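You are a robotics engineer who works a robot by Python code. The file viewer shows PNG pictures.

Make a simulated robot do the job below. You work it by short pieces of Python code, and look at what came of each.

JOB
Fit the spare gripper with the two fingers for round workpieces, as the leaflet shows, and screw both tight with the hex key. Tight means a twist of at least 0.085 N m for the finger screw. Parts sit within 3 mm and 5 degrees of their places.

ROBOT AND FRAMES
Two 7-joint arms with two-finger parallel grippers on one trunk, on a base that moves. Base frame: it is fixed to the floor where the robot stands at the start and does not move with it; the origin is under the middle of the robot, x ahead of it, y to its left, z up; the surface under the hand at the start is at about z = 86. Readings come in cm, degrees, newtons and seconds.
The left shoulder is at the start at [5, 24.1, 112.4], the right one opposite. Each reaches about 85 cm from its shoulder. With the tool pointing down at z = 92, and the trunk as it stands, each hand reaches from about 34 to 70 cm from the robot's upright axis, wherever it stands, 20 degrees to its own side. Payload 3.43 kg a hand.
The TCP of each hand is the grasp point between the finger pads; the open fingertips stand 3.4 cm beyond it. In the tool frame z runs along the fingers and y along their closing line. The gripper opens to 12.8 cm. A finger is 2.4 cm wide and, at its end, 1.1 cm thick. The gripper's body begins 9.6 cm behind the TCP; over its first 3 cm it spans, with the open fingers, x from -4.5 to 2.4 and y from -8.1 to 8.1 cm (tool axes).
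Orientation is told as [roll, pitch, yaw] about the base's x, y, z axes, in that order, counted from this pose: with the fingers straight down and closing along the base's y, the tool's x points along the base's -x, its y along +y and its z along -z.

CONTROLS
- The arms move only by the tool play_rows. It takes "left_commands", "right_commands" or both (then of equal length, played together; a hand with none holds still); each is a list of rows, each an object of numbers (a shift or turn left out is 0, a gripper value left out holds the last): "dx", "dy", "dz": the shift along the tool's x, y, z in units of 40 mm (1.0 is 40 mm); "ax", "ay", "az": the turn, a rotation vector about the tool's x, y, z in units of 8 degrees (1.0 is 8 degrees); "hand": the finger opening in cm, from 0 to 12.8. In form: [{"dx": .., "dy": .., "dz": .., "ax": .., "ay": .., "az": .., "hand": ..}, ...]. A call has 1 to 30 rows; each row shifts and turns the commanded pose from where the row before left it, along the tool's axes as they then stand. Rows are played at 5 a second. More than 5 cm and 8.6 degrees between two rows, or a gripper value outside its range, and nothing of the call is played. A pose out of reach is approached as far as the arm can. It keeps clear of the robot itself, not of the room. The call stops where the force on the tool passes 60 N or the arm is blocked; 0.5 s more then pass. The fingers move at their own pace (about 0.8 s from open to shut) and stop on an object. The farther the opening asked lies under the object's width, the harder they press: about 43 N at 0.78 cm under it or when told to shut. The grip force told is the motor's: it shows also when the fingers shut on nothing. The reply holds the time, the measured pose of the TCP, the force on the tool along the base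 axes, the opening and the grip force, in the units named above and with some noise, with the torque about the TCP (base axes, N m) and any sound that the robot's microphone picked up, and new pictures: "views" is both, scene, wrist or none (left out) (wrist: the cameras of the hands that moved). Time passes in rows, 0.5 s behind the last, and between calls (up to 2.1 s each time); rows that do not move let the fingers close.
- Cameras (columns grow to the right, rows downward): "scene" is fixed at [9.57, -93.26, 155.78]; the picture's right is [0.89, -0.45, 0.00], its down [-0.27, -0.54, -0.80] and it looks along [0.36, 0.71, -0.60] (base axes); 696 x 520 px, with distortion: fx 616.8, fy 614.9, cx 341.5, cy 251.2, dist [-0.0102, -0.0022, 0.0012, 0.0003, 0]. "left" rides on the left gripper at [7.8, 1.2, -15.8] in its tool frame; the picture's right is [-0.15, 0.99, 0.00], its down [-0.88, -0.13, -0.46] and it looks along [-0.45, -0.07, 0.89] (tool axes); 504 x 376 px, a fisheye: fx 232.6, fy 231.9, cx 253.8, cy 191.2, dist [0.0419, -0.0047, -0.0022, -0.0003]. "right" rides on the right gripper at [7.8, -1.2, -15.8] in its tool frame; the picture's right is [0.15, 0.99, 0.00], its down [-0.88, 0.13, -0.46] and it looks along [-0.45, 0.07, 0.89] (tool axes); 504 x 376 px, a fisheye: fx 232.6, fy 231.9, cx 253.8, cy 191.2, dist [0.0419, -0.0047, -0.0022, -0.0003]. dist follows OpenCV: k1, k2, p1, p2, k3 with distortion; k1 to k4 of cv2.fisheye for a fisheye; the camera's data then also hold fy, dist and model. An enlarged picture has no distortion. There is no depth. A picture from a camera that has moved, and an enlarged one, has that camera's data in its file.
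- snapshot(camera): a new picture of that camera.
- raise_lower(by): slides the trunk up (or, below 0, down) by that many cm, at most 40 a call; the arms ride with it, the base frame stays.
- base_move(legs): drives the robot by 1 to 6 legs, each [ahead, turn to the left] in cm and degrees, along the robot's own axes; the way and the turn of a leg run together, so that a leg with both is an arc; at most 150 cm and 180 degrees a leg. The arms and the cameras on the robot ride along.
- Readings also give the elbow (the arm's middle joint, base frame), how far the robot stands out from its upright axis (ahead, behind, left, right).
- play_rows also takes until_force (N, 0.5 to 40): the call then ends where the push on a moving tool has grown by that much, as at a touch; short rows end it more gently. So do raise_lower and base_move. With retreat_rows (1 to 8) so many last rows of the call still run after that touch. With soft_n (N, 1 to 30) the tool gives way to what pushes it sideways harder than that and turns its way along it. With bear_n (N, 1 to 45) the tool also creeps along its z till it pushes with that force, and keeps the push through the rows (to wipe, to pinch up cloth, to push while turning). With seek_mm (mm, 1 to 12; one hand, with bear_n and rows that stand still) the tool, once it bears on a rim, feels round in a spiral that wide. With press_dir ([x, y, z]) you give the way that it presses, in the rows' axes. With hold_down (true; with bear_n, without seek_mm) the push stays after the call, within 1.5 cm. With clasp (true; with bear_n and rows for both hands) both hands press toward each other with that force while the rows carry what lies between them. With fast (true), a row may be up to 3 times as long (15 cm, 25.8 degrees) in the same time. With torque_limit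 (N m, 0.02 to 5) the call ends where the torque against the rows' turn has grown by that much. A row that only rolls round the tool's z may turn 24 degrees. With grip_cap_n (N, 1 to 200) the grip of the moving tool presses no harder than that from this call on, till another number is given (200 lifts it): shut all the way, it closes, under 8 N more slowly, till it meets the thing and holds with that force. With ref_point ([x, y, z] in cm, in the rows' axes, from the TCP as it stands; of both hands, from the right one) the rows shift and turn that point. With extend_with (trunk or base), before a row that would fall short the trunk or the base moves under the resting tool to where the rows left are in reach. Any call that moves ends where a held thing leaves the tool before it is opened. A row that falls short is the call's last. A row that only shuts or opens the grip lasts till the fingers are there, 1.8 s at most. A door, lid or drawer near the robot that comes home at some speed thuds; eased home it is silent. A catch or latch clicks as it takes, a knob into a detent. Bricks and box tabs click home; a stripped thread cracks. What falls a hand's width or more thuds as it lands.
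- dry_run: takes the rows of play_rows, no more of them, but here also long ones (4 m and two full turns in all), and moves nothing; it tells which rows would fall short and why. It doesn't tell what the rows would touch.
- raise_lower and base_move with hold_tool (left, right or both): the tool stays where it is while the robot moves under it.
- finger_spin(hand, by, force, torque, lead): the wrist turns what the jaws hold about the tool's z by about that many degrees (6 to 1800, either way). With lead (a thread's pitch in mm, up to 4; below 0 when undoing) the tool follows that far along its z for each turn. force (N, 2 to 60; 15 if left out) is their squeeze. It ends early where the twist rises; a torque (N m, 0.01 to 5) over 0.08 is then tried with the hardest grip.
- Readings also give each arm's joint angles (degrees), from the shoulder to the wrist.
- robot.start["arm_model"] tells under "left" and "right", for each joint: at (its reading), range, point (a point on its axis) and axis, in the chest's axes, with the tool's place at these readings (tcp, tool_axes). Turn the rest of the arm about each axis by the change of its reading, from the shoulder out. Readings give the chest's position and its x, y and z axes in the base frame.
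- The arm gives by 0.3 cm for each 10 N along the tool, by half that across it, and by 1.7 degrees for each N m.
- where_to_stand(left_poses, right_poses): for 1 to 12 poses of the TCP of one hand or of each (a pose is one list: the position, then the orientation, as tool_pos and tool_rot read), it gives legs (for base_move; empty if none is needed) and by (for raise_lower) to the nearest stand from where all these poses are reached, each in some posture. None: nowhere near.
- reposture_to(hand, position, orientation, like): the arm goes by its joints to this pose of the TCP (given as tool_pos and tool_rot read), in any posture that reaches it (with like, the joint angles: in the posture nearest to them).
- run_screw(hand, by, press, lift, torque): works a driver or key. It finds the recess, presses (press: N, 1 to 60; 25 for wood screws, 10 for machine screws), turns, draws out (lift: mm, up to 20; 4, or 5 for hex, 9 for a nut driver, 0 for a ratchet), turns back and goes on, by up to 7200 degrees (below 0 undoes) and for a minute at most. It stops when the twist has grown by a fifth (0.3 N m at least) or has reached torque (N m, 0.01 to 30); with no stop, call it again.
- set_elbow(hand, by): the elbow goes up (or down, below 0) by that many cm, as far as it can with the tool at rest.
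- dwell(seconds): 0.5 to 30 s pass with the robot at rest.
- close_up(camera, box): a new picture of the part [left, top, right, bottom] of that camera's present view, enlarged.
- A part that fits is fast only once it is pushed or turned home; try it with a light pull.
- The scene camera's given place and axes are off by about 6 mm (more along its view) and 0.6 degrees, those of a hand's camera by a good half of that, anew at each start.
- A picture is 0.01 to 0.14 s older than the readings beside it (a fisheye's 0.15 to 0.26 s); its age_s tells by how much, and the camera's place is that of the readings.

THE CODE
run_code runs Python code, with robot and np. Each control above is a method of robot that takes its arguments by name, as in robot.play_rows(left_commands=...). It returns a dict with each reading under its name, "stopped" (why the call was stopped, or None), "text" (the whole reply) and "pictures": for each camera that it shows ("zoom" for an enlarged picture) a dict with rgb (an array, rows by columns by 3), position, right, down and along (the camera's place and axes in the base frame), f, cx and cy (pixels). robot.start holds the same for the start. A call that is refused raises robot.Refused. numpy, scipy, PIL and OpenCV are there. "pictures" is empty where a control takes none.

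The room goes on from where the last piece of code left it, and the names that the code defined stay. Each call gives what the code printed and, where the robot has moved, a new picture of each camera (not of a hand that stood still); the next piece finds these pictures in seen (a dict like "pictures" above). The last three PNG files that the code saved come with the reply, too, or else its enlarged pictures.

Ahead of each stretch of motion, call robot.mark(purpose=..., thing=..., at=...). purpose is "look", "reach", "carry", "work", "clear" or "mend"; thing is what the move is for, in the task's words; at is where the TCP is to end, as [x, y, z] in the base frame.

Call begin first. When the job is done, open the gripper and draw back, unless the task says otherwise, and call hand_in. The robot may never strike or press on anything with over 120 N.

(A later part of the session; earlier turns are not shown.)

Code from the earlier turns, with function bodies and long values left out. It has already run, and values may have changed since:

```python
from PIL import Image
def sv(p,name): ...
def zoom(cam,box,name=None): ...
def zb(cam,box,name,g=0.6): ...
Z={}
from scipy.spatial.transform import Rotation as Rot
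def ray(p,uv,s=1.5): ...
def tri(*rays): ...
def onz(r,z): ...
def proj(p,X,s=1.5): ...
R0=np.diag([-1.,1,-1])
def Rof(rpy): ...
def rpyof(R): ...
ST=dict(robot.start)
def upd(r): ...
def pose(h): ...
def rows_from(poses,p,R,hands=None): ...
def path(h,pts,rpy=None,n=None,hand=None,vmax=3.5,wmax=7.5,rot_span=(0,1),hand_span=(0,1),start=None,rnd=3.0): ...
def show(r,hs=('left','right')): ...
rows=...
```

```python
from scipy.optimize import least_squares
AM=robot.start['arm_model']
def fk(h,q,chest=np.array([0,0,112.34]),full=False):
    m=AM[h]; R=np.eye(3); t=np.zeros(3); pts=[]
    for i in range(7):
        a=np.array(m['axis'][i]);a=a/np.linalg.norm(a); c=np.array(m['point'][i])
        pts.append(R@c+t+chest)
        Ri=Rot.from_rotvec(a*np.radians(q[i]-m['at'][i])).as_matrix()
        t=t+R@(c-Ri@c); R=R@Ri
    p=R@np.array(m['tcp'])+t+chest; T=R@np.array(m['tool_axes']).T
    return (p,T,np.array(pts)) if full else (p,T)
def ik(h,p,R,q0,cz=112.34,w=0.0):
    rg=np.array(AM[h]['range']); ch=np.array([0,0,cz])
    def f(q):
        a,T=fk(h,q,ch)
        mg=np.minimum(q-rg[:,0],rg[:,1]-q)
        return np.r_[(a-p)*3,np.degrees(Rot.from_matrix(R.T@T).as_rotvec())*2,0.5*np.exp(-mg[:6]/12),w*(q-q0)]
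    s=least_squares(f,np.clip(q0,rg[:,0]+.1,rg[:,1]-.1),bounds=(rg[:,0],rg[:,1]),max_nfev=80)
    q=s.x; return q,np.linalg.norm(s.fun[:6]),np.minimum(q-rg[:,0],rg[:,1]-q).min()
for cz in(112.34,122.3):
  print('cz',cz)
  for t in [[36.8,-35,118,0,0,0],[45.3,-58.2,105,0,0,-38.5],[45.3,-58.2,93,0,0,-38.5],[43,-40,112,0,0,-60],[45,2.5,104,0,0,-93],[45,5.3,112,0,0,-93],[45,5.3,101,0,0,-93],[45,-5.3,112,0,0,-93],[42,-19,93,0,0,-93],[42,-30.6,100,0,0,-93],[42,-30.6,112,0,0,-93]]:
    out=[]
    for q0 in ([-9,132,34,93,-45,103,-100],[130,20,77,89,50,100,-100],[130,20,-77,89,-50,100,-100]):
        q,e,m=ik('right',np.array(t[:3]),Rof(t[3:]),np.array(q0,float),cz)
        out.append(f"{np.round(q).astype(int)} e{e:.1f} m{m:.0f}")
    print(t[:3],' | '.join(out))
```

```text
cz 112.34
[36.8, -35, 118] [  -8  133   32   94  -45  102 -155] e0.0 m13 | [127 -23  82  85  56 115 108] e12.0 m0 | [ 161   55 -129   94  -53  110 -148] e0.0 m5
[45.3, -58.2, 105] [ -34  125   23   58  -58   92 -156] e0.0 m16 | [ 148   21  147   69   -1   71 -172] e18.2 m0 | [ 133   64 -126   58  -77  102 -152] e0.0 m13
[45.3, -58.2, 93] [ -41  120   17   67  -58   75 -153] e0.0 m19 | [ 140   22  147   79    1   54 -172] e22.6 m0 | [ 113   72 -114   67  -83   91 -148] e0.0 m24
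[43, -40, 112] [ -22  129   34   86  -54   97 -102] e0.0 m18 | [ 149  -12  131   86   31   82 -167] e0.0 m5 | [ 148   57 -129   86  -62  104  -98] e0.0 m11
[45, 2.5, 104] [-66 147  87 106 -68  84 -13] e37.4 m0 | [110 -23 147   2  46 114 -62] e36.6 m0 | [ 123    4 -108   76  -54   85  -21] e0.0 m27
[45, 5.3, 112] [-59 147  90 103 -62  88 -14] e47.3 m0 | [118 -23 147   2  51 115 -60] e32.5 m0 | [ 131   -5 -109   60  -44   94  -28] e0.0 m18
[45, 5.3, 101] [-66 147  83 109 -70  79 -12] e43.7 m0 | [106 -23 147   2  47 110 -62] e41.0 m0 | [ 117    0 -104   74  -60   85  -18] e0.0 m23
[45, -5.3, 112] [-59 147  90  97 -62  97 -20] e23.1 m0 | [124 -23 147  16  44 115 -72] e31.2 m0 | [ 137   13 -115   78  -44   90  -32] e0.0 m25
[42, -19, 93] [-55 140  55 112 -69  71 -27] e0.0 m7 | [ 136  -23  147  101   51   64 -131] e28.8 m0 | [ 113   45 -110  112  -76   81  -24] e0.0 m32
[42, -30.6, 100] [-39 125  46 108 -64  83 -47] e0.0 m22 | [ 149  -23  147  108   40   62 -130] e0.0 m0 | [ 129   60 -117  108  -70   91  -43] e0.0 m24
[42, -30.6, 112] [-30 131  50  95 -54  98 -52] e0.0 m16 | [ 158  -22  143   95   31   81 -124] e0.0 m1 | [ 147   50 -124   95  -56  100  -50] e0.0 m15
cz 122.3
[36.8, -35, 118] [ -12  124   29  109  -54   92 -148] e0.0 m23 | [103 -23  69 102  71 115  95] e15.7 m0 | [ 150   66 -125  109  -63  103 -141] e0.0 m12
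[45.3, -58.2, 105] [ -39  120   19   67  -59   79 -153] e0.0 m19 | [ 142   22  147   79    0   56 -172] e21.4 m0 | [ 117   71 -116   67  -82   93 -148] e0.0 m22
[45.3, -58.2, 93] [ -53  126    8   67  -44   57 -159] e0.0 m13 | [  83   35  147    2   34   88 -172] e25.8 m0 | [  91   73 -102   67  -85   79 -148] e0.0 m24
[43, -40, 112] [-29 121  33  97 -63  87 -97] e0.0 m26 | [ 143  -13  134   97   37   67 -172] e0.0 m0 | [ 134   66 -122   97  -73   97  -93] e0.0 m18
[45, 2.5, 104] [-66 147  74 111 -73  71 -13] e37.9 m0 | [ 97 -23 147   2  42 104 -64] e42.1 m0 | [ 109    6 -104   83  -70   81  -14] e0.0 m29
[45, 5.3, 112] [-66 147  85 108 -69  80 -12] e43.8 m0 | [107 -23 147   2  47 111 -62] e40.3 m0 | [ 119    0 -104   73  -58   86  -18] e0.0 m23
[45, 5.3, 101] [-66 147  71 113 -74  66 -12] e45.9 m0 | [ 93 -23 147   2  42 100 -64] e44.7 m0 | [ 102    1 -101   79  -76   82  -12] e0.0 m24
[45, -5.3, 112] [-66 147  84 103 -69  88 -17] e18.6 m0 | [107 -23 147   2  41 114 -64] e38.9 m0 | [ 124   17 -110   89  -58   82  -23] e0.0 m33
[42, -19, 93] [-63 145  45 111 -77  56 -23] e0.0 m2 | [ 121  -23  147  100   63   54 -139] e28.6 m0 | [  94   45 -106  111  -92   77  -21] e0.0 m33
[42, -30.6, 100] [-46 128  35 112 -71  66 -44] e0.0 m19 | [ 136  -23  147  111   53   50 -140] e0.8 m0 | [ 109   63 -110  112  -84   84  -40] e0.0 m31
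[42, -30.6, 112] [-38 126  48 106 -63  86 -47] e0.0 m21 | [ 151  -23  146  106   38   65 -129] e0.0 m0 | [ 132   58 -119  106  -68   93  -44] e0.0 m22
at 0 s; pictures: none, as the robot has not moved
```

```python
S0=robot.start['pictures']['scene']
for n,uv in [('leaf bl',(403,233)),('leaf br',(532,395)),('leaf2 bl',(562,418)),('red',(496,405)),('rod2',(570,492)),('cyl',(405,190)),('table',(179,147)),('table',(347,519)),('table',(380,109))]:
    print(n,onz(ray(S0,uv,1),87))
o,d=ray(S0,(675,223),1); print('leaf tr',o+d*(-56-o[1])/d[1])
o,d=ray(S0,(489,95),1); print('leaf tl',o+d*(-15-o[1])/d[1])
qs=np.array(ST['right_joint angles'])
for tgt in ([44,-57,108,0,0,-38.5],[42,-56,112,0,0,-38.5]):
    qe,e,m=ik('right',np.array(tgt[:3]),Rof(tgt[3:]),np.array([133,64,-126,58,-77,102,-152.]))
    print(qe,e,m)
    for s in np.linspace(0,1,11):
        p,T,pts=fk('right',qs+(qe-qs)*s,full=True)
        print(round(s,1),p.round(1),rpyof(T).round(0),'tip',(p+3.4*T[:,2]).round(1),'elbow',pts[3].round(1))
```

```text
leaf bl [ 63.803 -12.57   87.   ]
leaf br [ 59.413 -54.514  87.   ]
leaf2 bl [ 60.389 -59.452  87.   ]
red [ 53.773 -53.621  87.   ]
rod2 [ 53.483 -68.282  87.   ]
cyl [72.418  0.693 87.   ]
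table [34.796 41.616 87.   ]
table [ 27.671 -59.053  87.   ]
table [88.026 38.651 87.   ]
leaf tr [ 74.589 -56.    112.629]
leaf tl [ 77.742 -15.    113.145]
[ 140.039   63.522 -129.885   61.226  -75.316  105.359 -149.305] 0.002340773486165779 9.640521228138653
0.0 [ 36.7 -35.1 118.3] [ 0.  0. -0.] tip [ 36.7 -35.1 114.9] elbow [ 10.1 -46.3 133.5]
0.1 [ 34.8 -43.5 118.7] [  6.  -4. -14.] tip [ 35.1 -43.2 115.4] elbow [  5.1 -49.  130.9]
0.2 [ 32.5 -50.  116.6] [ 13.  -4. -26.] tip [ 33.1 -49.4 113.3] elbow [  1.7 -51.3 126.9]
0.3 [ 31.3 -54.2 112.5] [ 20.  -1. -33.] tip [ 31.9 -53.3 109.4] elbow [  0.2 -53.1 122.4]
0.4 [ 31.6 -56.  107.7] [ 25.   4. -37.] tip [ 32.3 -54.7 104.6] elbow [  0.8 -54.4 118.1]
0.5 [ 33.5 -55.7 103.3] [ 28.   8. -37.] tip [ 34.1 -54.2 100.4] elbow [  3.  -55.  114.7]
0.6 [ 36.4 -54.4 100.3] [ 28.  11. -35.] tip [ 36.8 -52.8  97.4] elbow [  6.4 -55.1 113. ]
0.7 [ 39.4 -53.   99.2] [ 24.  12. -33.] tip [ 39.7 -51.5  96.1] elbow [ 10.1 -54.8 113.1]
0.8 [ 42.1 -52.6  99.9] [ 18.  11. -33.] tip [ 42.2 -51.4  96.8] elbow [ 13.3 -53.9 115.1]
0.9 [ 43.9 -53.8 102.8] [  9.   7. -34.] tip [ 43.8 -53.2  99.5] elbow [ 15.4 -52.7 118.7]
1.0 [ 44. -57. 108.] [  0.  -0. -38.] tip [ 44.  -57.  104.6] elbow [ 15.7 -51.2 123.2]
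[ 148.53    62.388 -134.276   62.983  -73.209  109.686 -148.015] 0.0048000058295037265 5.31393956579177
0.0 [ 36.7 -35.1 118.3] [ 0.  0. -0.] tip [ 36.7 -35.1 114.9] elbow [ 10.1 -46.3 133.5]
0.1 [ 34.5 -43.5 118.9] [  6.  -4. -15.] tip [ 34.8 -43.2 115.5] elbow [  4.8 -49.1 130.8]
0.2 [ 31.9 -49.9 116.8] [ 14.  -4. -26.] tip [ 32.5 -49.3 113.5] elbow [  1.3 -51.4 126.7]
0.3 [ 30.6 -53.8 112.7] [ 21.  -0. -33.] tip [ 31.3 -52.8 109.6] elbow [ -0.1 -53.2 122. ]
0.4 [ 31.1 -55.1 108.1] [ 27.   5. -35.] tip [ 31.8 -53.8 105.1] elbow [  0.7 -54.4 117.6]
0.5 [ 33.2 -54.6 104.2] [ 29.   9. -35.] tip [ 33.8 -52.9 101.2] elbow [  3.2 -55.1 114.4]
0.6 [ 36.2 -53.  101.8] [ 29.  12. -32.] tip [ 36.5 -51.2  98.9] elbow [  6.7 -55.1 113. ]
0.7 [ 39.2 -51.5 101.3] [ 25.  13. -30.] tip [ 39.3 -49.9  98.3] elbow [ 10.4 -54.7 113.6]
0.8 [ 41.6 -51.2 102.9] [ 18.  11. -30.] tip [ 41.6 -50.   99.7] elbow [ 13.4 -53.8 116.2]
0.9 [ 42.7 -52.7 106.4] [  9.   7. -33.] tip [ 42.7 -52.  103.1] elbow [ 14.9 -52.5 120.2]
1.0 [ 42. -56. 112.] [  0.  -0. -38.] tip [ 42.  -56.  108.6] elbow [ 14.4 -50.9 125. ]
at 0 s; pictures: none, as the robot has not moved
```

```python
Z['s_hand0']=zoom('scene',[265,75,395,235]); 
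Z['r_tip0a']=zoom('right',[120,125,220,225]); Z['r_tip0b']=zoom('right',[295,150,395,250])
Z['l_tip0a']=zoom('left',[115,150,215,250]); Z['l_tip0b']=zoom('left',[300,130,400,230])
Z['r_grip0']=zoom('right',[350,140,440,230])
tgt=[43,-56.5,110]
qe,e,m=ik('right',np.array(tgt),Rof([0,0,-38.5]),np.array([133,64,-126,58,-77,102,-152.]))
robot.mark(purpose='reach',thing='finger for round workpieces (right one)',at=tgt)
try:
    r=upd(robot.reposture_to(hand='right',position=tgt,orientation=[0,0,-38.5],like=[float(x) for x in qe])); print(r['text'])
except robot.Refused as e: print('refused',e)
```

```text
time: 5.5
left_tool_pos: [30.45, -0.15, 118.83]
left_tool_rot: [-0.1, 0.0, 0.0]
left_contact_force: [0.8, 0.7, 0.2]
left_wrist_torque: [0.0, -0.02, 0.02]
left_width: 12.81
left_grasp_force: 0.1
left_joint angles: [129.4, 11.0, -77.4, 89.2, -49.6, 107.1, -90.9]
left_elbow: [28.32, 27.94, 132.39]
right_tool_pos: [43.06, -56.47, 110.01]
right_tool_rot: [0.1, 0.0, -38.7]
right_contact_force: [-0.6, -0.1, -0.1]
right_wrist_torque: [0.0, 0.0, -0.01]
right_width: 12.78
right_grasp_force: 0.0
right_joint angles: [141.8, 64.1, -127.2, 62.3, -76.7, 109.1, -148.0]
right_elbow: [15.1, -51.55, 123.56]
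trunk travel left (down, up): [-29.5, 10.6]
robot x, y, heading: [-0.46, -0.12, -0.0]
stands out: [49.1, 28.0, 34.1, 63.6]
chest position: [0.06, 0.02, 112.32]
chest axes: [[1.0, 0.0, 0.0], [0.0, 1.0, 0.0], [0.0, 0.0, 1.0]]
at 5 s; pictures: scene, right, 061_zoom.png, 062_zoom.png, 063_zoom.png
```

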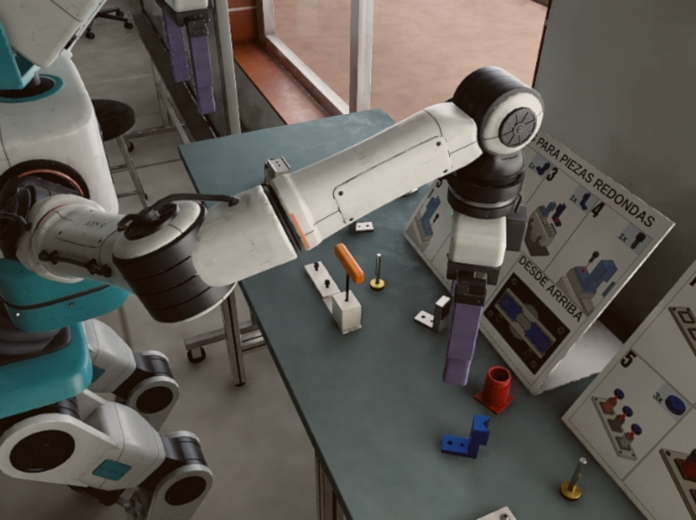

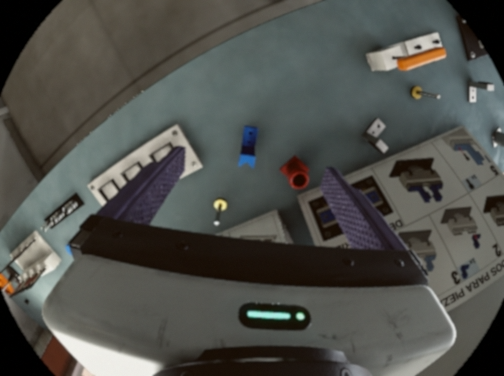

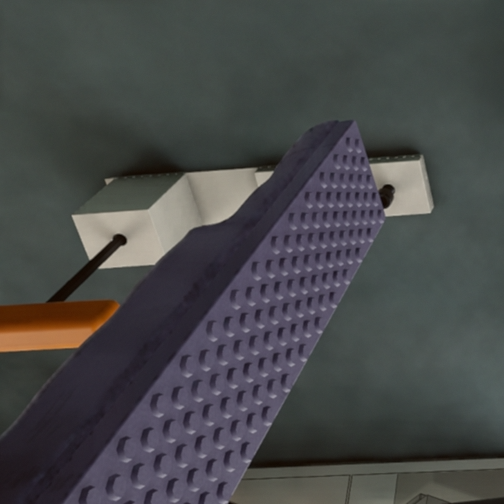

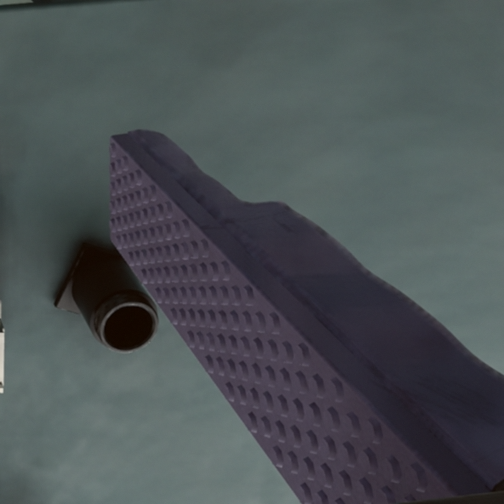

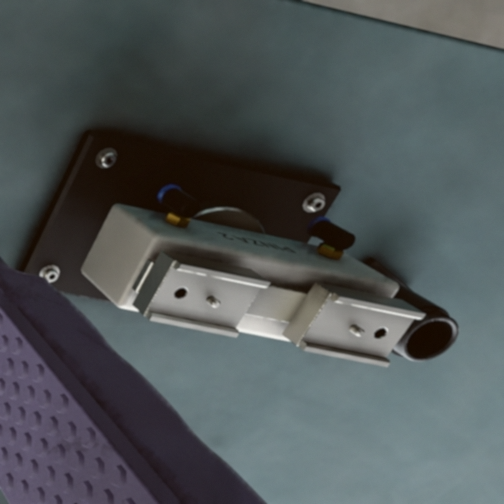

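```python
POSES={}
def disp(p,name,g=0.8,s=1.5):
    a=(255*(p['rgb']/255.)**g).astype(np.uint8)
    Image.fromarray(a).resize((int(a.shape[1]*s),int(a.shape[0]*s)),Image.LANCZOS).save(name)
def grab(key,cam,box,name=None,g=0.8):
    p=zoom(cam,[float(b) for b in box]); p['cam']=cam; p['t']=ST['time']
    p['st']={k:ST[k] for k in ST if k.startswith(('left','right','chest'))}
    Z[key]=p
    if name: disp(p,name,g)
    return p
for k,p in Z.items():
    p['cam']={'s':'scene','l':'left','r':'right'}[k[0]]; p['t']=0.0
    p['st']={k:robot.start[k] for k in robot.start if k.startswith(('left','right','chest'))}
grab('r1_blue','right',[207,105,291,189],'a.png')
grab('r1_key','right',[355,15,475,135],'b.png')
grab('s1_hand','scene',[405,310,521,397],'c.png')
print(fk('right',ST['right_joint angles'],np.array([0,0,112.34])))
```

```text
(array([ 42.985, -56.484, 110.003]), array([[-0.781,  0.625, -0.   ],
       [ 0.625,  0.781,  0.001],
       [ 0.001,  0.001, -1.   ]]))
at 5 s; pictures: a.png, b.png, c.png
```

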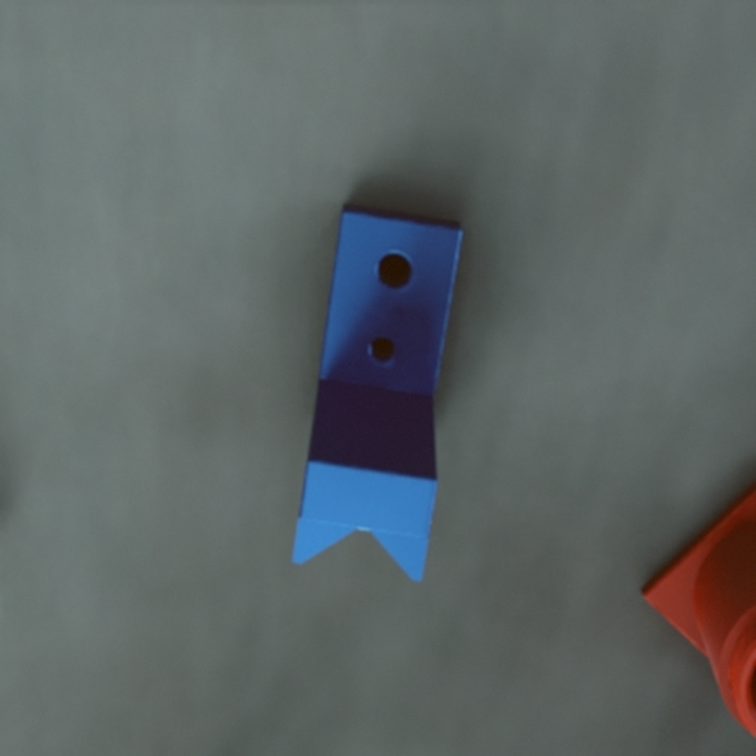

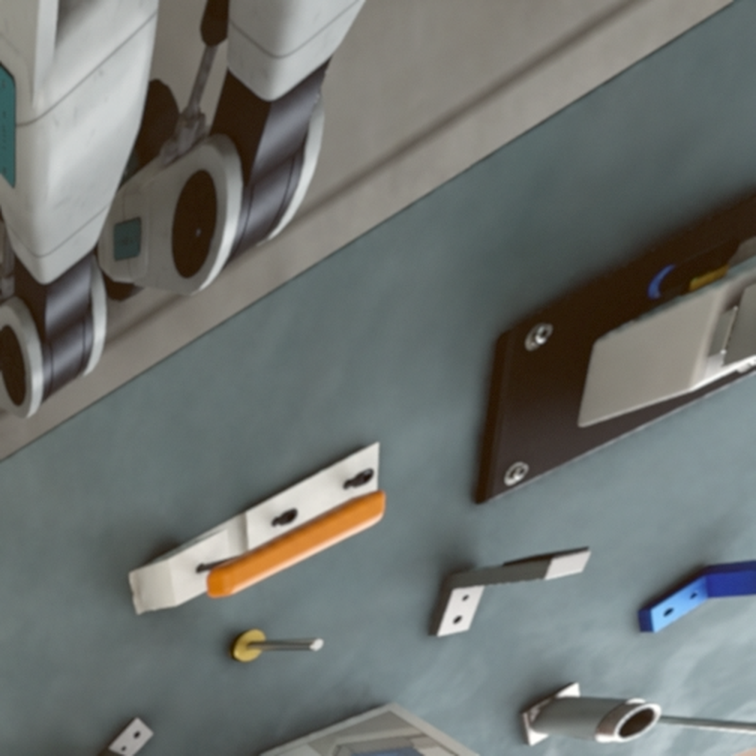

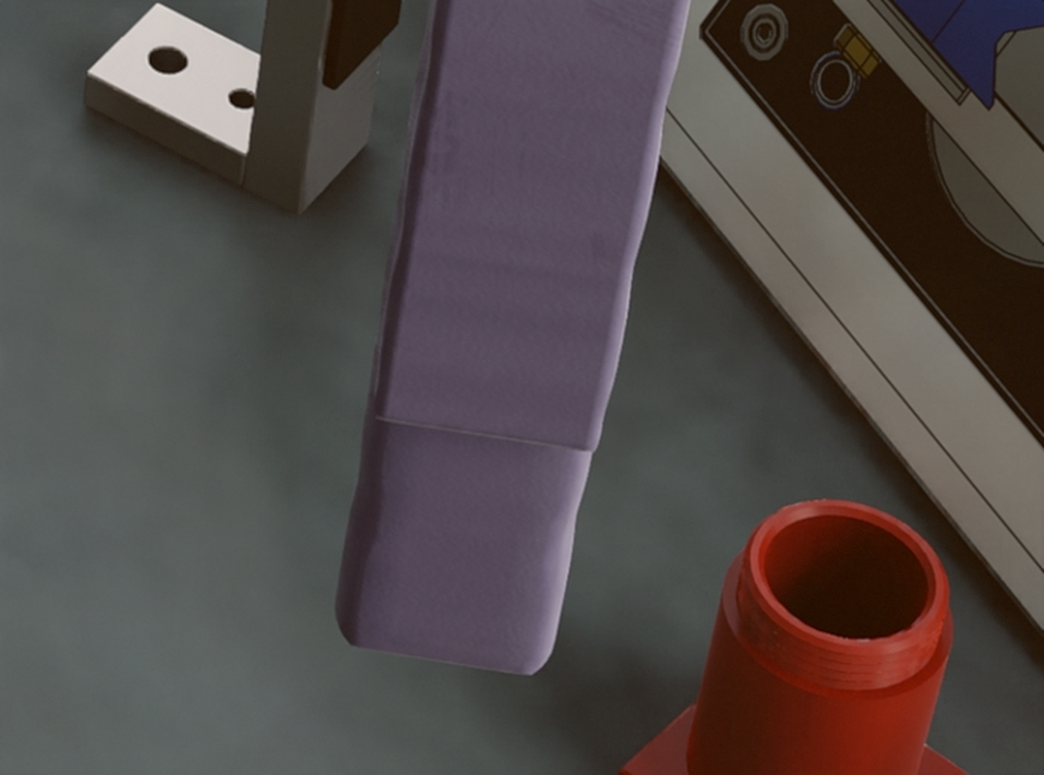

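```python
disp(Z['r_tip0a'],'a.png');disp(Z['r_tip0b'],'b.png');disp(Z['s_hand0'],'c.png')
for k,h in [('r_tip0a','right'),('r_tip0b','right'),('s_hand0','right'),('l_tip0a','left'),('l_tip0b','left')]:
    p=Z[k]; t=np.array(p['st'][h+'_tool_pos']);R=Rof(p['st'][h+'_tool_rot'])
    print(k,[(x,y,proj(p,t+R@np.array([x,y,3.4])).round(0)) for x in(1.2,-1.2) for y in (-6.4,6.4)])
    print(R.T@(p['position']-t),R.T@p['right'],R.T@p['down'],R.T@p['along'])
```

```text
r_tip0a [(1.2, -6.4, array([513., 217.])), (1.2, 6.4, array([1439.,  348.])), (-1.2, -6.4, array([511., 381.])), (-1.2, 6.4, array([1392.,  500.]))]
[  7.712  -1.112 -15.985] [0.146 0.989 0.001] [-0.881  0.131 -0.455] [-0.45   0.066  0.891]
r_tip0b [(1.2, -6.4, array([-714.,   36.])), (1.2, 6.4, array([197., 165.])), (-1.2, -6.4, array([-715.,  197.])), (-1.2, 6.4, array([151., 314.]))]
[  7.712  -1.112 -15.985] [0.146 0.989 0.001] [-0.881  0.131 -0.455] [-0.45   0.066  0.891]
s_hand0 [(1.2, -6.4, array([566., 751.])), (1.2, 6.4, array([352., 506.])), (-1.2, -6.4, array([655., 725.])), (-1.2, 6.4, array([433., 485.]))]
[ 27.145 -58.164 -37.619] [-0.892 -0.453  0.001] [ 0.275 -0.54   0.795] [-0.36   0.709  0.606]
l_tip0a [(1.2, -6.4, array([535., 162.])), (1.2, 6.4, array([1466.,   33.])), (-1.2, -6.4, array([582., 314.])), (-1.2, 6.4, array([1466.,  198.]))]
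[  7.652   1.147 -15.72 ] [-0.143  0.99   0.002] [-0.88  -0.127 -0.457] [-0.452 -0.067  0.889]
l_tip0b [(1.2, -6.4, array([-743.,  314.])), (1.2, 6.4, array([162., 189.])), (-1.2, -6.4, array([-697.,  461.])), (-1.2, 6.4, array([162., 349.]))]
[  7.652   1.147 -15.72 ] [-0.143  0.99   0.002] [-0.88  -0.127 -0.457] [-0.452 -0.067  0.889]
at 5 s; pictures: a.png, b.png, c.png
```

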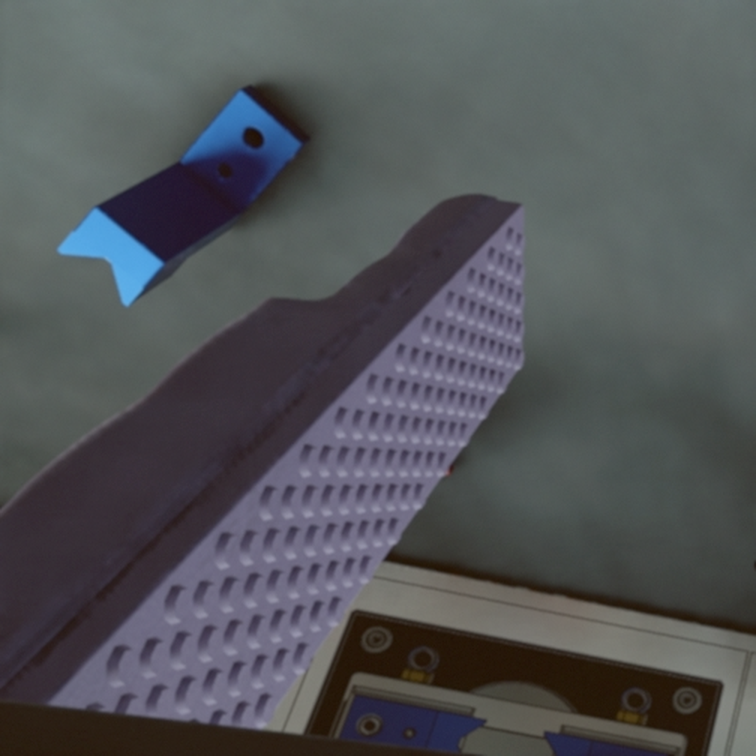

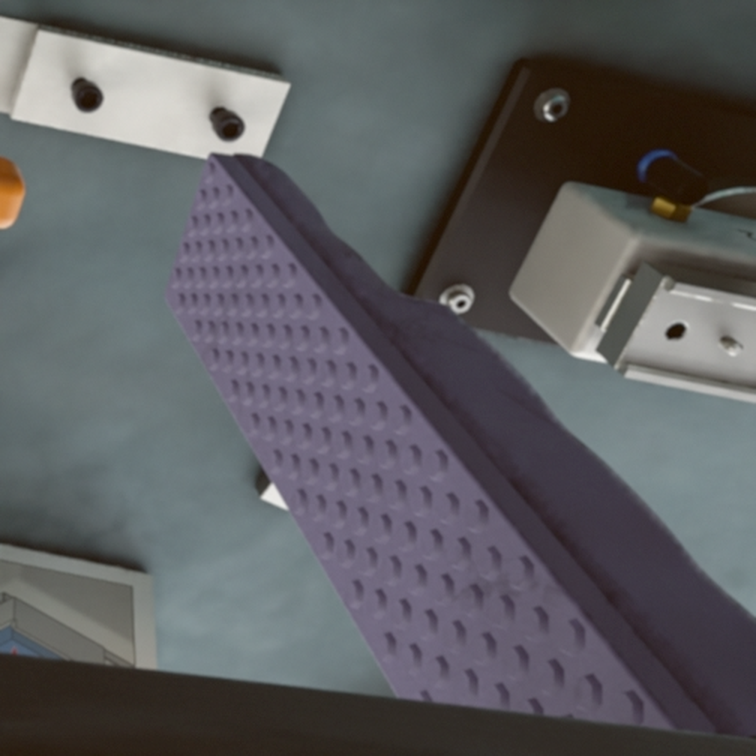

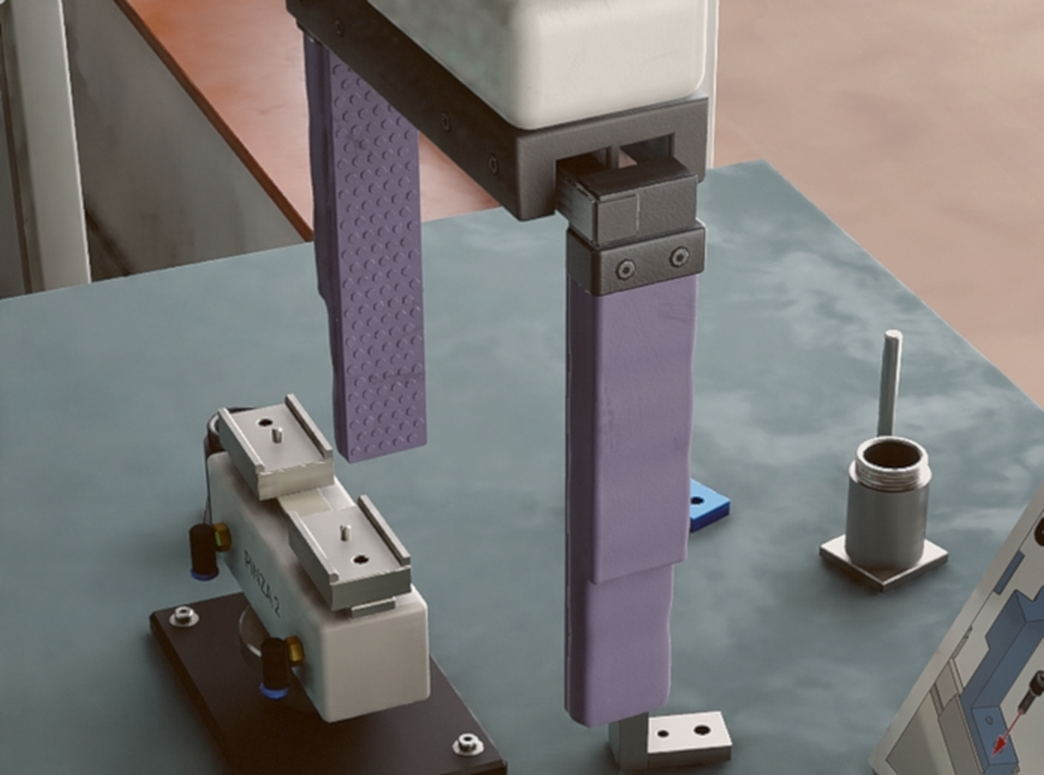

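```python
OBS={}
def ob(k,s=1.5,**pts):
    for n,uv in pts.items(): OBS[(k,n)]=((uv[0]+.5)/s*1.5-.5,(uv[1]+.5)/s*1.5-.5,uv[2] if len(uv)>2 else 1.0)
ob('s_grip',holeL=(381,94),holeR=(534,314),pinL=(401,106),pinR=(510,263),bolt1=(251,397),bolt2=(415,673),bolt3=(706,601),g1h2=(1018,593),Tr_pp=(515,160,2),Tr_mp=(641,131,2))
ob('l_grip',holeL=(459.5,361),holeR=(185,379),pinL=(421,369,2),pinR=(223,383,2),bolt1=(451,191),bolt2=(166,212))
ob('s_key',scr1=(282,217),scr2=(364,346),keyhole=(511,497),c1=(191,234),c2=(479,577),rod=(754,150))
ob('r_key',scr1=(593,363),scr2=(479,339),keyhole=(300,319,2),c1=(641,327),c2=(259,270),rod=(384,555),g2h1=(132,508),g2h2=(99,516))
ob('s_blueR',bh1=(359,514),bh2=(468,534),bt1=(578,262),bt2=(570,396),bf1=(301,438),bf2=(286,569))
ob('r_blue',bh1=(491,359),bh2=(467,388),bt1=(413,468),bt2=(357,419),bf1=(534,364),bf2=(482,318))
ob('r_tip0a',Tr_pm=(522,205,2),Tr_mm=(523,365,2))
ob('r_tip0b',Tr_pp=(211,154,2),Tr_mp=(166,297,2),holeR=(676,330),bolt2=(555,106),bolt3=(460,300),scr1=(231,128),scr2=(89,98))
ob('l_tip0a',1,Tl_pm=(356,121,2),Tl_mm=(385,220,2),keyhole=(119,240,2),c2=(72,214,1.5),c1=(423,159,2))
ob('l_tip0b',1,Tl_pp=(111,136,2),Tl_mp=(110,239,2))
ob('r_grip0',1,holeR=(181,293),holeL=(380,333),bolt2=(108,159),bolt3=(51,274),bolt1=(316,204))
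ob('r1_blue',bh1=(394.5,270.5),bh2=(382,349),bt1=(437,478),bt2=(309,461),bf1=(462,229),bf2=(343,211))
ob('r1_key',bolt2=(541,335),bolt3=(519,473),c1=(379,443),rod=(317,645),keyhole=(201,568,2),ah1=(672,611),g1h1=(457,620),g1h2=(465,598),cyl=(637,719))
ob('s_blueL',ah1=(418,430),cyl=(776,345)); ob('s_hand0',g1h1=(702,730),g1h2=(663,734)); ob('s1_hand',g2h1=(168,59),g2h2=(243,98))
CAL={'scene':np.zeros(7),'left':np.zeros(7),'right':np.zeros(7)}; PN={}; PT={}; TIP=np.array([1.17,0,3.4,0.0])
def camof(p,cal=None,pn=None):
    c=(cal or CAL)[p['cam']]
    C=np.array([p['right'],p['down'],p['along']],float).T
    o=np.array(p['position'],float)+C@c[3:6]; C=C@Rot.from_rotvec(np.radians(c[:3])).as_matrix()
    n=(PN if pn is None else pn).get((p['cam'],p['t']))
    if n is not None: o=o+n[3:]; C=Rot.from_rotvec(np.radians(n[:3])).as_matrix()@C
    return o,C,p['f']*(1+c[6]/100)
def cproj(p,X,cam=None):
    o,C,f=cam or camof(p); d=(np.array(X)-o)@C
    return (np.stack([p['cx']+f*d[...,0]/d[...,2],p['cy']+f*d[...,1]/d[...,2]],-1)+.5)*1.5-.5
def cray(p,uv):
    o,C,f=camof(p); d=C@np.array([((uv[0]+.5)/1.5-.5-p['cx'])/f,((uv[1]+.5)/1.5-.5-p['cy'])/f,1]); return o,d/np.linalg.norm(d)
def mount(h):
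    L={p['t']:p for p in Z.values() if p['cam']==h}; os=[];Cs=[]
    for p in L.values():
        t=np.array(p['st'][h+'_tool_pos']);R=Rof(p['st'][h+'_tool_rot'])
        os.append(R.T@(p['position']-t)); Cs.append(R.T@np.array([p['right'],p['down'],p['along']]).T)
    return np.array(os),Rot.from_matrix(np.array(Cs))
print(mount('right')[0],mount('right')[1].as_euler('xyz',degrees=True))
def toolof(p,h,pn=None):
    t=np.array(p['st'][h+'_tool_pos'],float);R=Rof(p['st'][h+'_tool_rot'])
    n=(PN if pn is None else pn).get((h,p['t']))
    if n is not None:
        c=t+R@np.array([7.7,0,-15.8]); Q=Rot.from_rotvec(np.radians(n[:3])).as_matrix()
        t=c+n[3:]+Q@(t-c); R=Q@R
    return t,R
EXTRA=[lambda P:[(P['holeL'][2]-P['holeR'][2])/.01,(P['bolt1'][2]-P['bolt2'][2])/.01,(P['bolt3'][2]-P['bolt2'][2])/.01,(P['scr1'][2]-P['scr2'][2])/.02,(P['bt1'][2]-P['bt2'][2])/.01]+[(P[n][2]-P['bh1'][2])/.015 for n in('bh2','bf1','bf2','ah1','g1h1','g1h2','g2h1','g2h2')]]
def BA(verbose=True):
    global TIP
    names=sorted({n for k,n in OBS if not n.startswith('T')})
    names=[n for n in names if len({(Z[k]['cam'],Z[k]['t'] if Z[k]['cam']!='scene' else 0) for k,m in OBS if m==n})>1]
    for n in names:
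        if n not in PT: PT[n]=tri(*[cray(Z[k],uv) for (k,m),uv in OBS.items() if m==n])[0]
    pk=sorted({(Z[k]['cam'],Z[k]['t']) for k,n in OBS if Z[k]['cam']!='scene'})
    cams=['scene','left','right']
    x0=np.r_[np.concatenate([CAL[c] for c in cams]),TIP,np.concatenate([PN.get(k,np.zeros(6)) for k in pk]),np.concatenate([PT[n] for n in names])]
    def un(x):
        cal={c:x[7*i:7*i+7] for i,c in enumerate(cams)}; tip=x[21:25]
        pn={k:x[25+6*i:31+6*i] for i,k in enumerate(pk)}; b=25+6*len(pk)
        return cal,tip,pn,{n:x[b+3*i:b+3*i+3] for i,n in enumerate(names)}
    byk={}
    for (k,n),uv in OBS.items():
        if n in names or n.startswith('T'): byk.setdefault(k,[]).append((n,uv))
    def f(x):
        cal,tip,pn,P=un(x); res=[]
        for k,L in byk.items():
            p=Z[k]; cam=camof(p,cal,pn); X=[]
            for n,uv in L:
                if n.startswith('T'):
                    h={'r':'right','l':'left'}[n[1]]; t,R=toolof(p,h,pn); sx=1 if n[3]=='p' else -1; sy=1 if n[4]=='p' else -1
                    X.append(t+R@np.array([sx*tip[0]+tip[3],sy*(p['st'][h+'_width']/2+tip[1]),tip[2]]))
                else: X.append(P[n])
            U=np.array([uv for n,uv in L]); res.append(((cproj(p,np.array(X),cam)-U[:,:2])/U[:,2:]).ravel())
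        res+= [cal['scene']/[.5,.5,.5,.6,.6,1.0,.3]]+[cal[h]/[.3,.3,.3,.3,.3,.4,.3] for h in('left','right')]+[(tip-[1.18,0,3.4,0])/[.05,.06,.05,.02]]
        res+=[v/[.06,.06,.06,.04,.04,.04] for v in pn.values()]+[np.array(e(P)) for e in EXTRA]
        return np.concatenate(res)
    s=least_squares(f,x0,loss='soft_l1',f_scale=2.0)
    cal,TIP,pn,P=un(s.x); CAL.update(cal);PN.update(pn);PT.update(P)
    sd=un(np.sqrt(np.diag(np.linalg.pinv(s.jac.T@s.jac))))
    i=0
    for k,L in byk.items():
        for n,uv in L:
            if np.abs(s.fun[i:i+2]).max()>2: print('resid',k,n,s.fun[i:i+2])
            i+=2
    print('rms',np.sqrt(np.mean(s.fun[:i]**2)),'tip',TIP)
    for c in cams: print(c,CAL[c],sd[0][c])
    if verbose:
        for k in pk: print(k,PN[k])
        for n in (names if verbose is True else verbose): print(n,PT[n],sd[3][n])
BA()
```

```text
[[  7.712  -1.112 -15.985]
 [  7.82   -1.279 -15.952]] [[-27.048  -0.061  81.581]
 [-27.105   0.083  81.609]]
resid s_grip bolt3 [-0.336  2.225]
resid r1_key bolt3 [ 0.953 -2.059]
resid r1_key ah1 [-3.354  0.241]
resid r1_key cyl [-0.668  2.479]
rms 0.759358747371829 tip [1.176 0.123 3.408 0.005]
scene [-0.836  0.417  0.085 -0.495  0.038 -1.183  0.057] [0.116 0.126 0.102 0.178 0.166 0.336 0.266]
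left [-0.089  0.061  0.233 -0.043 -0.238 -0.258  0.135] [0.18  0.189 0.095 0.078 0.075 0.142 0.283]
right [ 0.002  0.09   0.179 -0.223  0.22  -0.291  0.02 ] [0.129 0.1   0.083 0.043 0.058 0.136 0.215]
('left', 0.0) [ 0.    -0.017  0.006  0.012  0.002 -0.006]
('right', 0.0) [ 0.007  0.001 -0.133 -0.035 -0.032  0.004]
('right', 5.5) [0.023 0.019 0.124 0.024 0.03  0.001]
ah1 [66.476  5.824 86.705] [0.189 0.232 0.18 ]
bf1 [ 43.694 -56.053  86.697] [0.086 0.072 0.18 ]
bf2 [ 42.204 -57.851  86.704] [0.083 0.075 0.18 ]
bh1 [ 43.703 -57.576  86.704] [0.086 0.075 0.179]
bh2 [ 44.936 -58.592  86.707] [0.09  0.079 0.18 ]
bolt1 [42.304  6.782 87.362] [0.117 0.129 0.165]
bolt2 [41.39  -6.425 87.362] [0.102 0.094 0.165]
bolt3 [48.939 -6.943 87.362] [0.116 0.099 0.165]
bt1 [ 46.34  -58.224  91.862] [0.086 0.074 0.162]
bt2 [ 44.866 -60.021  91.861] [0.083 0.078 0.162]
c1 [ 42.083 -15.246  86.579] [0.095 0.091 0.164]
c2 [ 40.868 -32.333  90.458] [0.077 0.064 0.154]
cyl [72.775 -0.05  90.458] [2.573 3.745 2.612]
g1h1 [58.044 -9.769 86.704] [0.149 0.165 0.18 ]
g1h2 [56.496 -9.282 86.704] [0.14  0.161 0.18 ]
g2h1 [ 53.728 -35.99   86.703] [0.116 0.072 0.179]
g2h2 [ 54.375 -37.457  86.703] [0.118 0.071 0.179]
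holeL [46.055  5.542 96.136] [0.108 0.105 0.135]
holeR [45.275 -5.637 96.136] [0.094 0.081 0.135]
keyhole [ 42.566 -30.502  90.473] [0.082 0.076 0.158]
pinL [45.935  3.922 96.636] [0.113 0.125 0.149]
pinR [45.369 -4.085 96.637] [0.099 0.106 0.137]
rod [ 51.155 -25.542  93.077] [0.1   0.085 0.152]
scr1 [ 43.416 -17.517  88.249] [0.091 0.085 0.156]
scr2 [ 43.07  -22.504  88.253] [0.087 0.074 0.156]
at 5 s; pictures: none, as the robot has not moved
```

```python
CMD={'right':(np.array([43,-56.5,110.]),Rof([0,0,-38.5])),'left':(np.array([30.47,-0.16,118.8]),Rof([0,0,0]))}
LOG=[]
def after(rows,p,R):
    for w in rows:
        p=p+R@np.array([w.get('dx',0),w.get('dy',0),w.get('dz',0)])*4
        R=R@Rot.from_rotvec(np.radians(8*np.array([w.get('ax',0),w.get('ay',0),w.get('az',0)]))).as_matrix()
    return p,R
def play(left=None,right=None,quiet=False,**kw):
    a={}
    if left: a['left_commands']=left
    if right: a['right_commands']=right
    r=upd(robot.play_rows(**a,**kw)); LOG.append(r['text'])
    hs=[h for h,w in(('left',left),('right',right)) if w]
    for h,w in(('left',left),('right',right)):
        if w:
            CMD[h]=after(w,*CMD[h]) if not r['stopped'] and not any(k in kw for k in('bear_n','soft_n')) else pose(h)
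    if not quiet:
        show(r,hs)
        for h in hs:
            a,T=fk(h,r[h+'_joint angles'],np.array(r['chest position'])*[0,0,1]+BASE)
            print(h,'cmd',CMD[h][0],rpyof(CMD[h][1]),'fk',a,rpyof(T))
        known=set(robot.start['text'].split('\n')[i].split(':')[0] for i in range(len(robot.start['text'].split('\n'))))
        ex=[l for l in r['text'].split('\n') if l.split(':')[0] not in known]
        if ex: print('EXTRA',ex)
    return r
BASE=np.zeros(3)
def P(h,pts,rpy=None,**kw): return path(h,pts,rpy,start=CMD[h],**kw)
robot.mark(purpose='reach',thing='finger for round workpieces (right one)',at=[46.2,-59.6,91.4])
r=play(right=P('right',[[46.2,-59.6,97.0]],[0,0,-39.5],hand=5.0))
grab('r2_blue','right',[197,120,301,224],'a.png')
grab('s2_blue','scene',[410,385,526,472],'b.png')
grab('s2_blueL','scene',[300,120,416,207],'c.png')
print(mount('right')[0],mount('right')[1].as_euler('xyz',degrees=True))
for uv in [(238,385),(195,360),(205,490),(175,395)]: print(onz(ray(S0,uv,1),0))
```

```text
t 7.0 stopped: None
right tool_pos=[46.19, -59.77, 96.87] tool_rot=[0.1, 0.1, -39.3] contact_force=[0.5, 0.9, 0.7] wrist_torque=[-0.01, 0.0, -0.01] width=5.03 grasp_force=0.0 joint angles=[120.6, 67.3, -121.7, 59.2, -78.7, 93.4, -151.8] elbow=[16.98, -52.07, 118.7]
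chest [0.06, 0.02, 112.38] []
right cmd [ 46.2 -59.6  97. ] [  0.    0.  -39.5] fk [ 46.092 -59.666  96.814] [ -0.118   0.203 -39.188]
EXTRA ["right joints allow a turn about the tool's z of: [320.0, -20.0]"]
[[  7.712  -1.112 -15.985]
 [  7.82   -1.279 -15.952]
 [  8.015  -1.25  -15.838]] [[-27.048  -0.061  81.581]
 [-27.105   0.083  81.609]
 [-27.073  -0.105  81.442]]
[40.029 40.984  0.   ]
[30.668 57.977  0.   ]
[19.411  9.515  0.   ]
[20.698 46.188  0.   ]
at 7 s; pictures: scene, right, a.png, b.png, c.png
```

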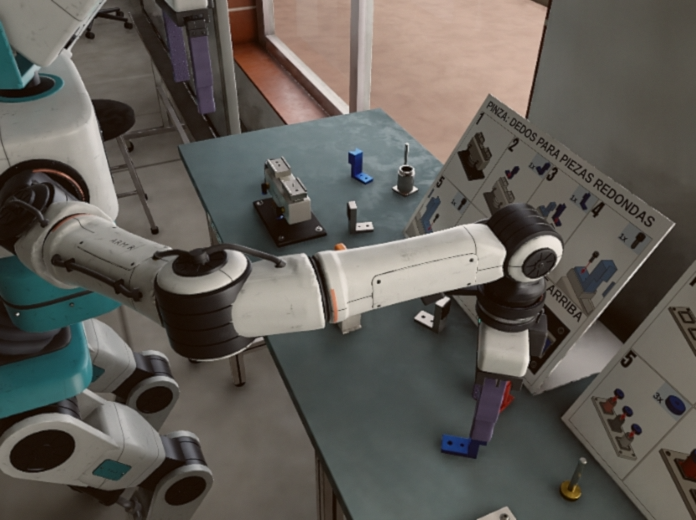

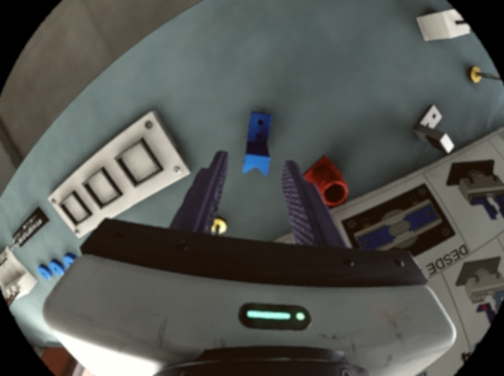

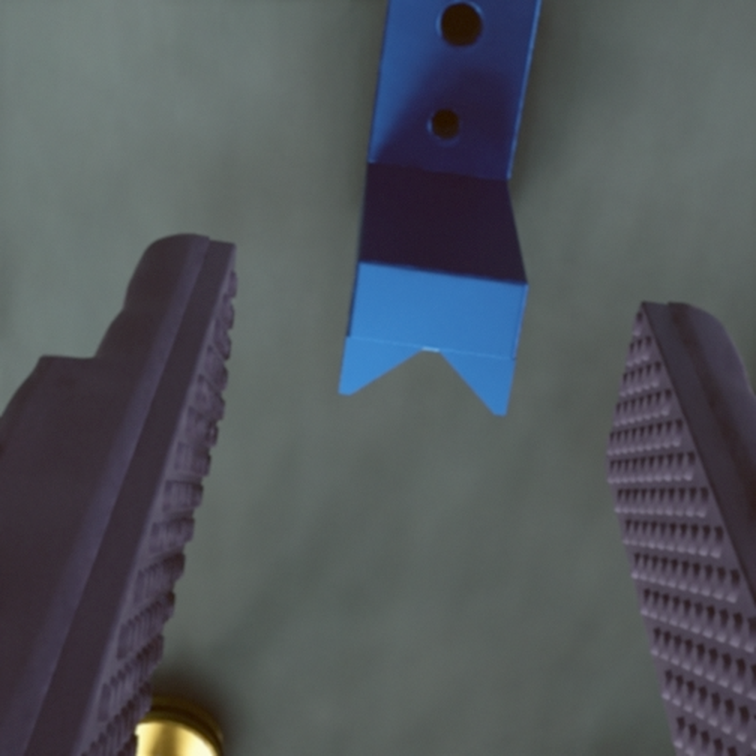

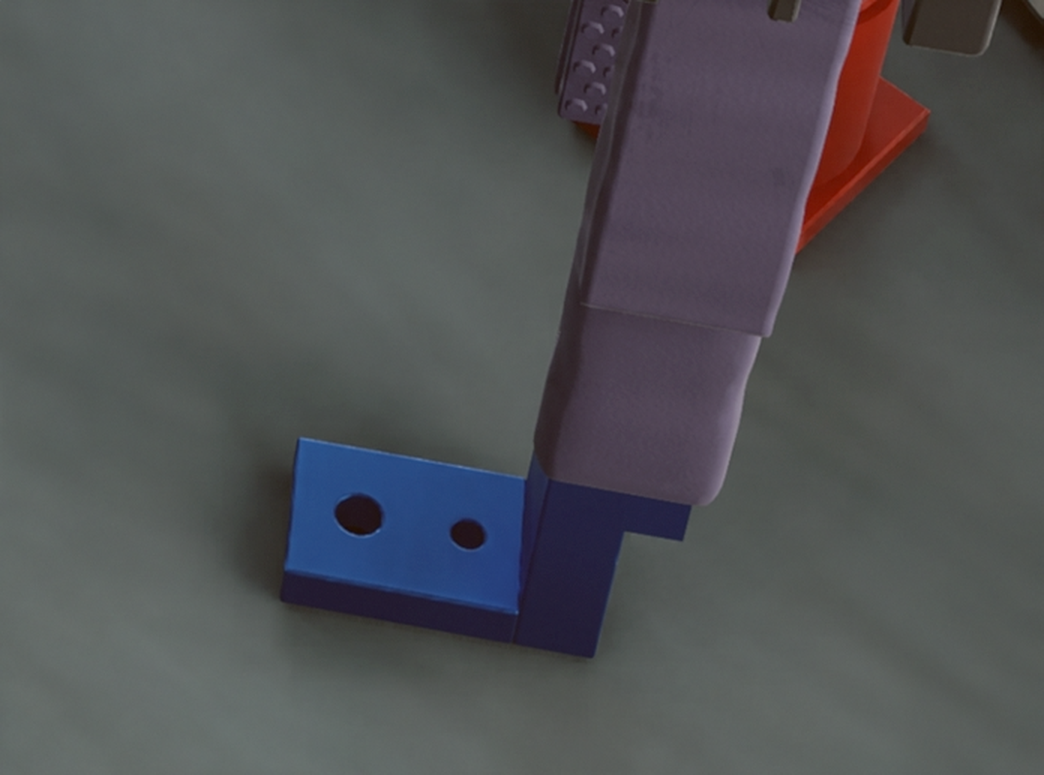

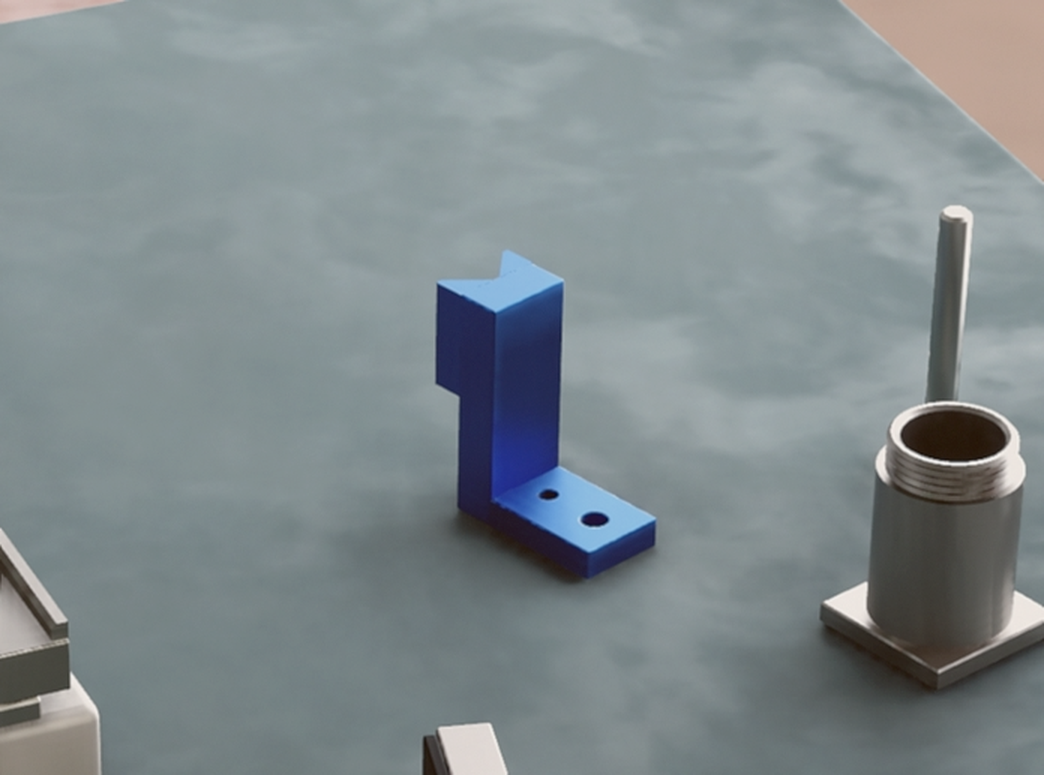

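```python
def mountfk(h):
    L={p['t']:p for p in Z.values() if p['cam']==h}; os=[];Cs=[]
    for p in L.values():
        t,R=fk(h,p['st'][h+'_joint angles'],np.array(p['st']['chest position'])*[0,0,1])
        os.append(R.T@(p['position']-t)); Cs.append(R.T@np.array([p['right'],p['down'],p['along']]).T)
    return np.array(os),Rot.from_matrix(np.array(Cs))
print(mountfk('right')[0],mountfk('right')[1].as_euler('xyz',degrees=True))
ob('r2_blue',bh1=(461,23),bh2=(445,123),bt1=(527,283),bt2=(359,262),Tr_pm=(235,243,2),Tr_pp=(643,301,2))
ob('s2_blue',Tr_pp=(563,119,3))
ob('s2_blueL',ah1=(595,519))
for k in [k for k in OBS if k[1]=='cyl']: del OBS[k]
BA()
for n,uv,z in [('ah1',(595,519),0),('ah2',(549,494),0),('af1',(588,552),0),('af2',(656,519),0),('at1',(496,312),5.17),('at2',(563,281),5.17),('at3',(438,281),5.17),('at4',(507,250),5.17)]:
    print(n,onz(cray(Z['s2_blueL'],uv),PT['bh1'][2]+z))
t,R=toolof(Z['r2_blue'],'right')
for n in('bh1','bh2','bt1','bt2','bf1','bf2'): print(n,R.T@(PT[n]-t))
```

```text
[[  7.717  -1.045 -16.01 ]
 [  7.786  -1.226 -15.971]
 [  7.904  -1.314 -15.875]] [[-27.234  -0.032  81.565]
 [-27.163   0.114  81.65 ]
 [-27.208   0.095  81.554]]
resid s_grip bolt3 [-0.504  2.123]
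resid r_tip0a Tr_pm [-0.286 -2.48 ]
resid r_tip0b Tr_pp [-1.782 -4.466]
resid r1_key ah1 [-3.29   0.564]
resid r2_blue Tr_pm [ 2.443 11.233]
resid r2_blue Tr_pp [ 1.919 10.593]
resid s2_blue Tr_pp [ 5.454 -2.224]
rms 1.5167393720035214 tip [1.196 0.093 3.407 0.005]
scene [-0.923  0.499  0.174 -0.621 -0.108 -1.085  0.059] [0.11  0.13  0.088 0.184 0.166 0.279 0.266]
left [-0.172  0.011  0.284 -0.025 -0.276 -0.185  0.168] [0.184 0.174 0.098 0.072 0.075 0.125 0.288]
right [ 0.17  -0.043  0.285 -0.137  0.342 -0.204 -0.053] [0.117 0.097 0.096 0.041 0.058 0.119 0.21 ]
('left', 0.0) [-0.001 -0.021 -0.008  0.017 -0.001 -0.004]
('right', 0.0) [ 0.01   0.007 -0.104 -0.032 -0.031  0.019]
('right', 5.5) [ 0.021  0.064  0.201 -0.027  0.026 -0.011]
('right', 7.0) [ 0.007 -0.044 -0.006  0.048  0.005 -0.004]
ah1 [66.427  5.586 86.748] [0.167 0.199 0.132]
bf1 [ 43.63  -56.039  86.741] [0.066 0.047 0.132]
bf2 [ 42.14  -57.832  86.748] [0.063 0.048 0.132]
bh1 [ 43.639 -57.56   86.747] [0.064 0.048 0.131]
bh2 [ 44.866 -58.576  86.751] [0.066 0.05  0.132]
bolt1 [42.367  6.72  87.354] [0.121 0.114 0.136]
bolt2 [41.431 -6.451 87.355] [0.102 0.084 0.136]
bolt3 [48.966 -6.997 87.355] [0.113 0.089 0.136]
bt1 [ 46.262 -58.207  91.905] [0.064 0.046 0.119]
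bt2 [ 44.803 -60.002  91.905] [0.061 0.048 0.119]
c1 [ 42.104 -15.267  86.58 ] [0.094 0.084 0.132]
c2 [ 40.866 -32.325  90.467] [0.07  0.061 0.12 ]
g1h1 [58.01  -9.912 86.747] [0.132 0.145 0.132]
g1h2 [56.471 -9.421 86.747] [0.124 0.14  0.132]
g2h1 [ 53.678 -36.037  86.744] [0.092 0.065 0.132]
g2h2 [ 54.322 -37.502  86.744] [0.093 0.063 0.132]
holeL [46.124  5.487 96.104] [0.112 0.094 0.117]
holeR [45.331 -5.663 96.105] [0.096 0.074 0.117]
keyhole [ 42.565 -30.502  90.479] [0.075 0.073 0.125]
pinL [46.002  3.878 96.601] [0.116 0.117 0.133]
pinR [45.419 -4.123 96.614] [0.1   0.101 0.121]
rod [ 51.158 -25.565  93.066] [0.088 0.081 0.124]
scr1 [ 43.437 -17.533  88.243] [0.088 0.077 0.123]
scr2 [ 43.083 -22.511  88.247] [0.082 0.068 0.123]
ah1 [66.416  5.58  86.747]
ah2 [65.985  7.118 86.747]
af1 [65.522  4.328 86.747]
af2 [67.738  4.902 86.747]
at1 [64.651  7.562 91.917]
at2 [66.811  8.158 91.917]
at3 [64.126  9.533 91.917]
at4 [66.345 10.131 91.917]
bh1 [ 3.403  0.028 10.127]
bh2 [ 1.81   0.019 10.121]
bt1 [0.971 1.2   4.968]
bt2 [ 0.962 -1.113  4.963]
bf1 [ 4.373  1.199 10.137]
bf2 [ 4.392 -1.132 10.124]
at 7 s; pictures: none, as the robot has not moved
```

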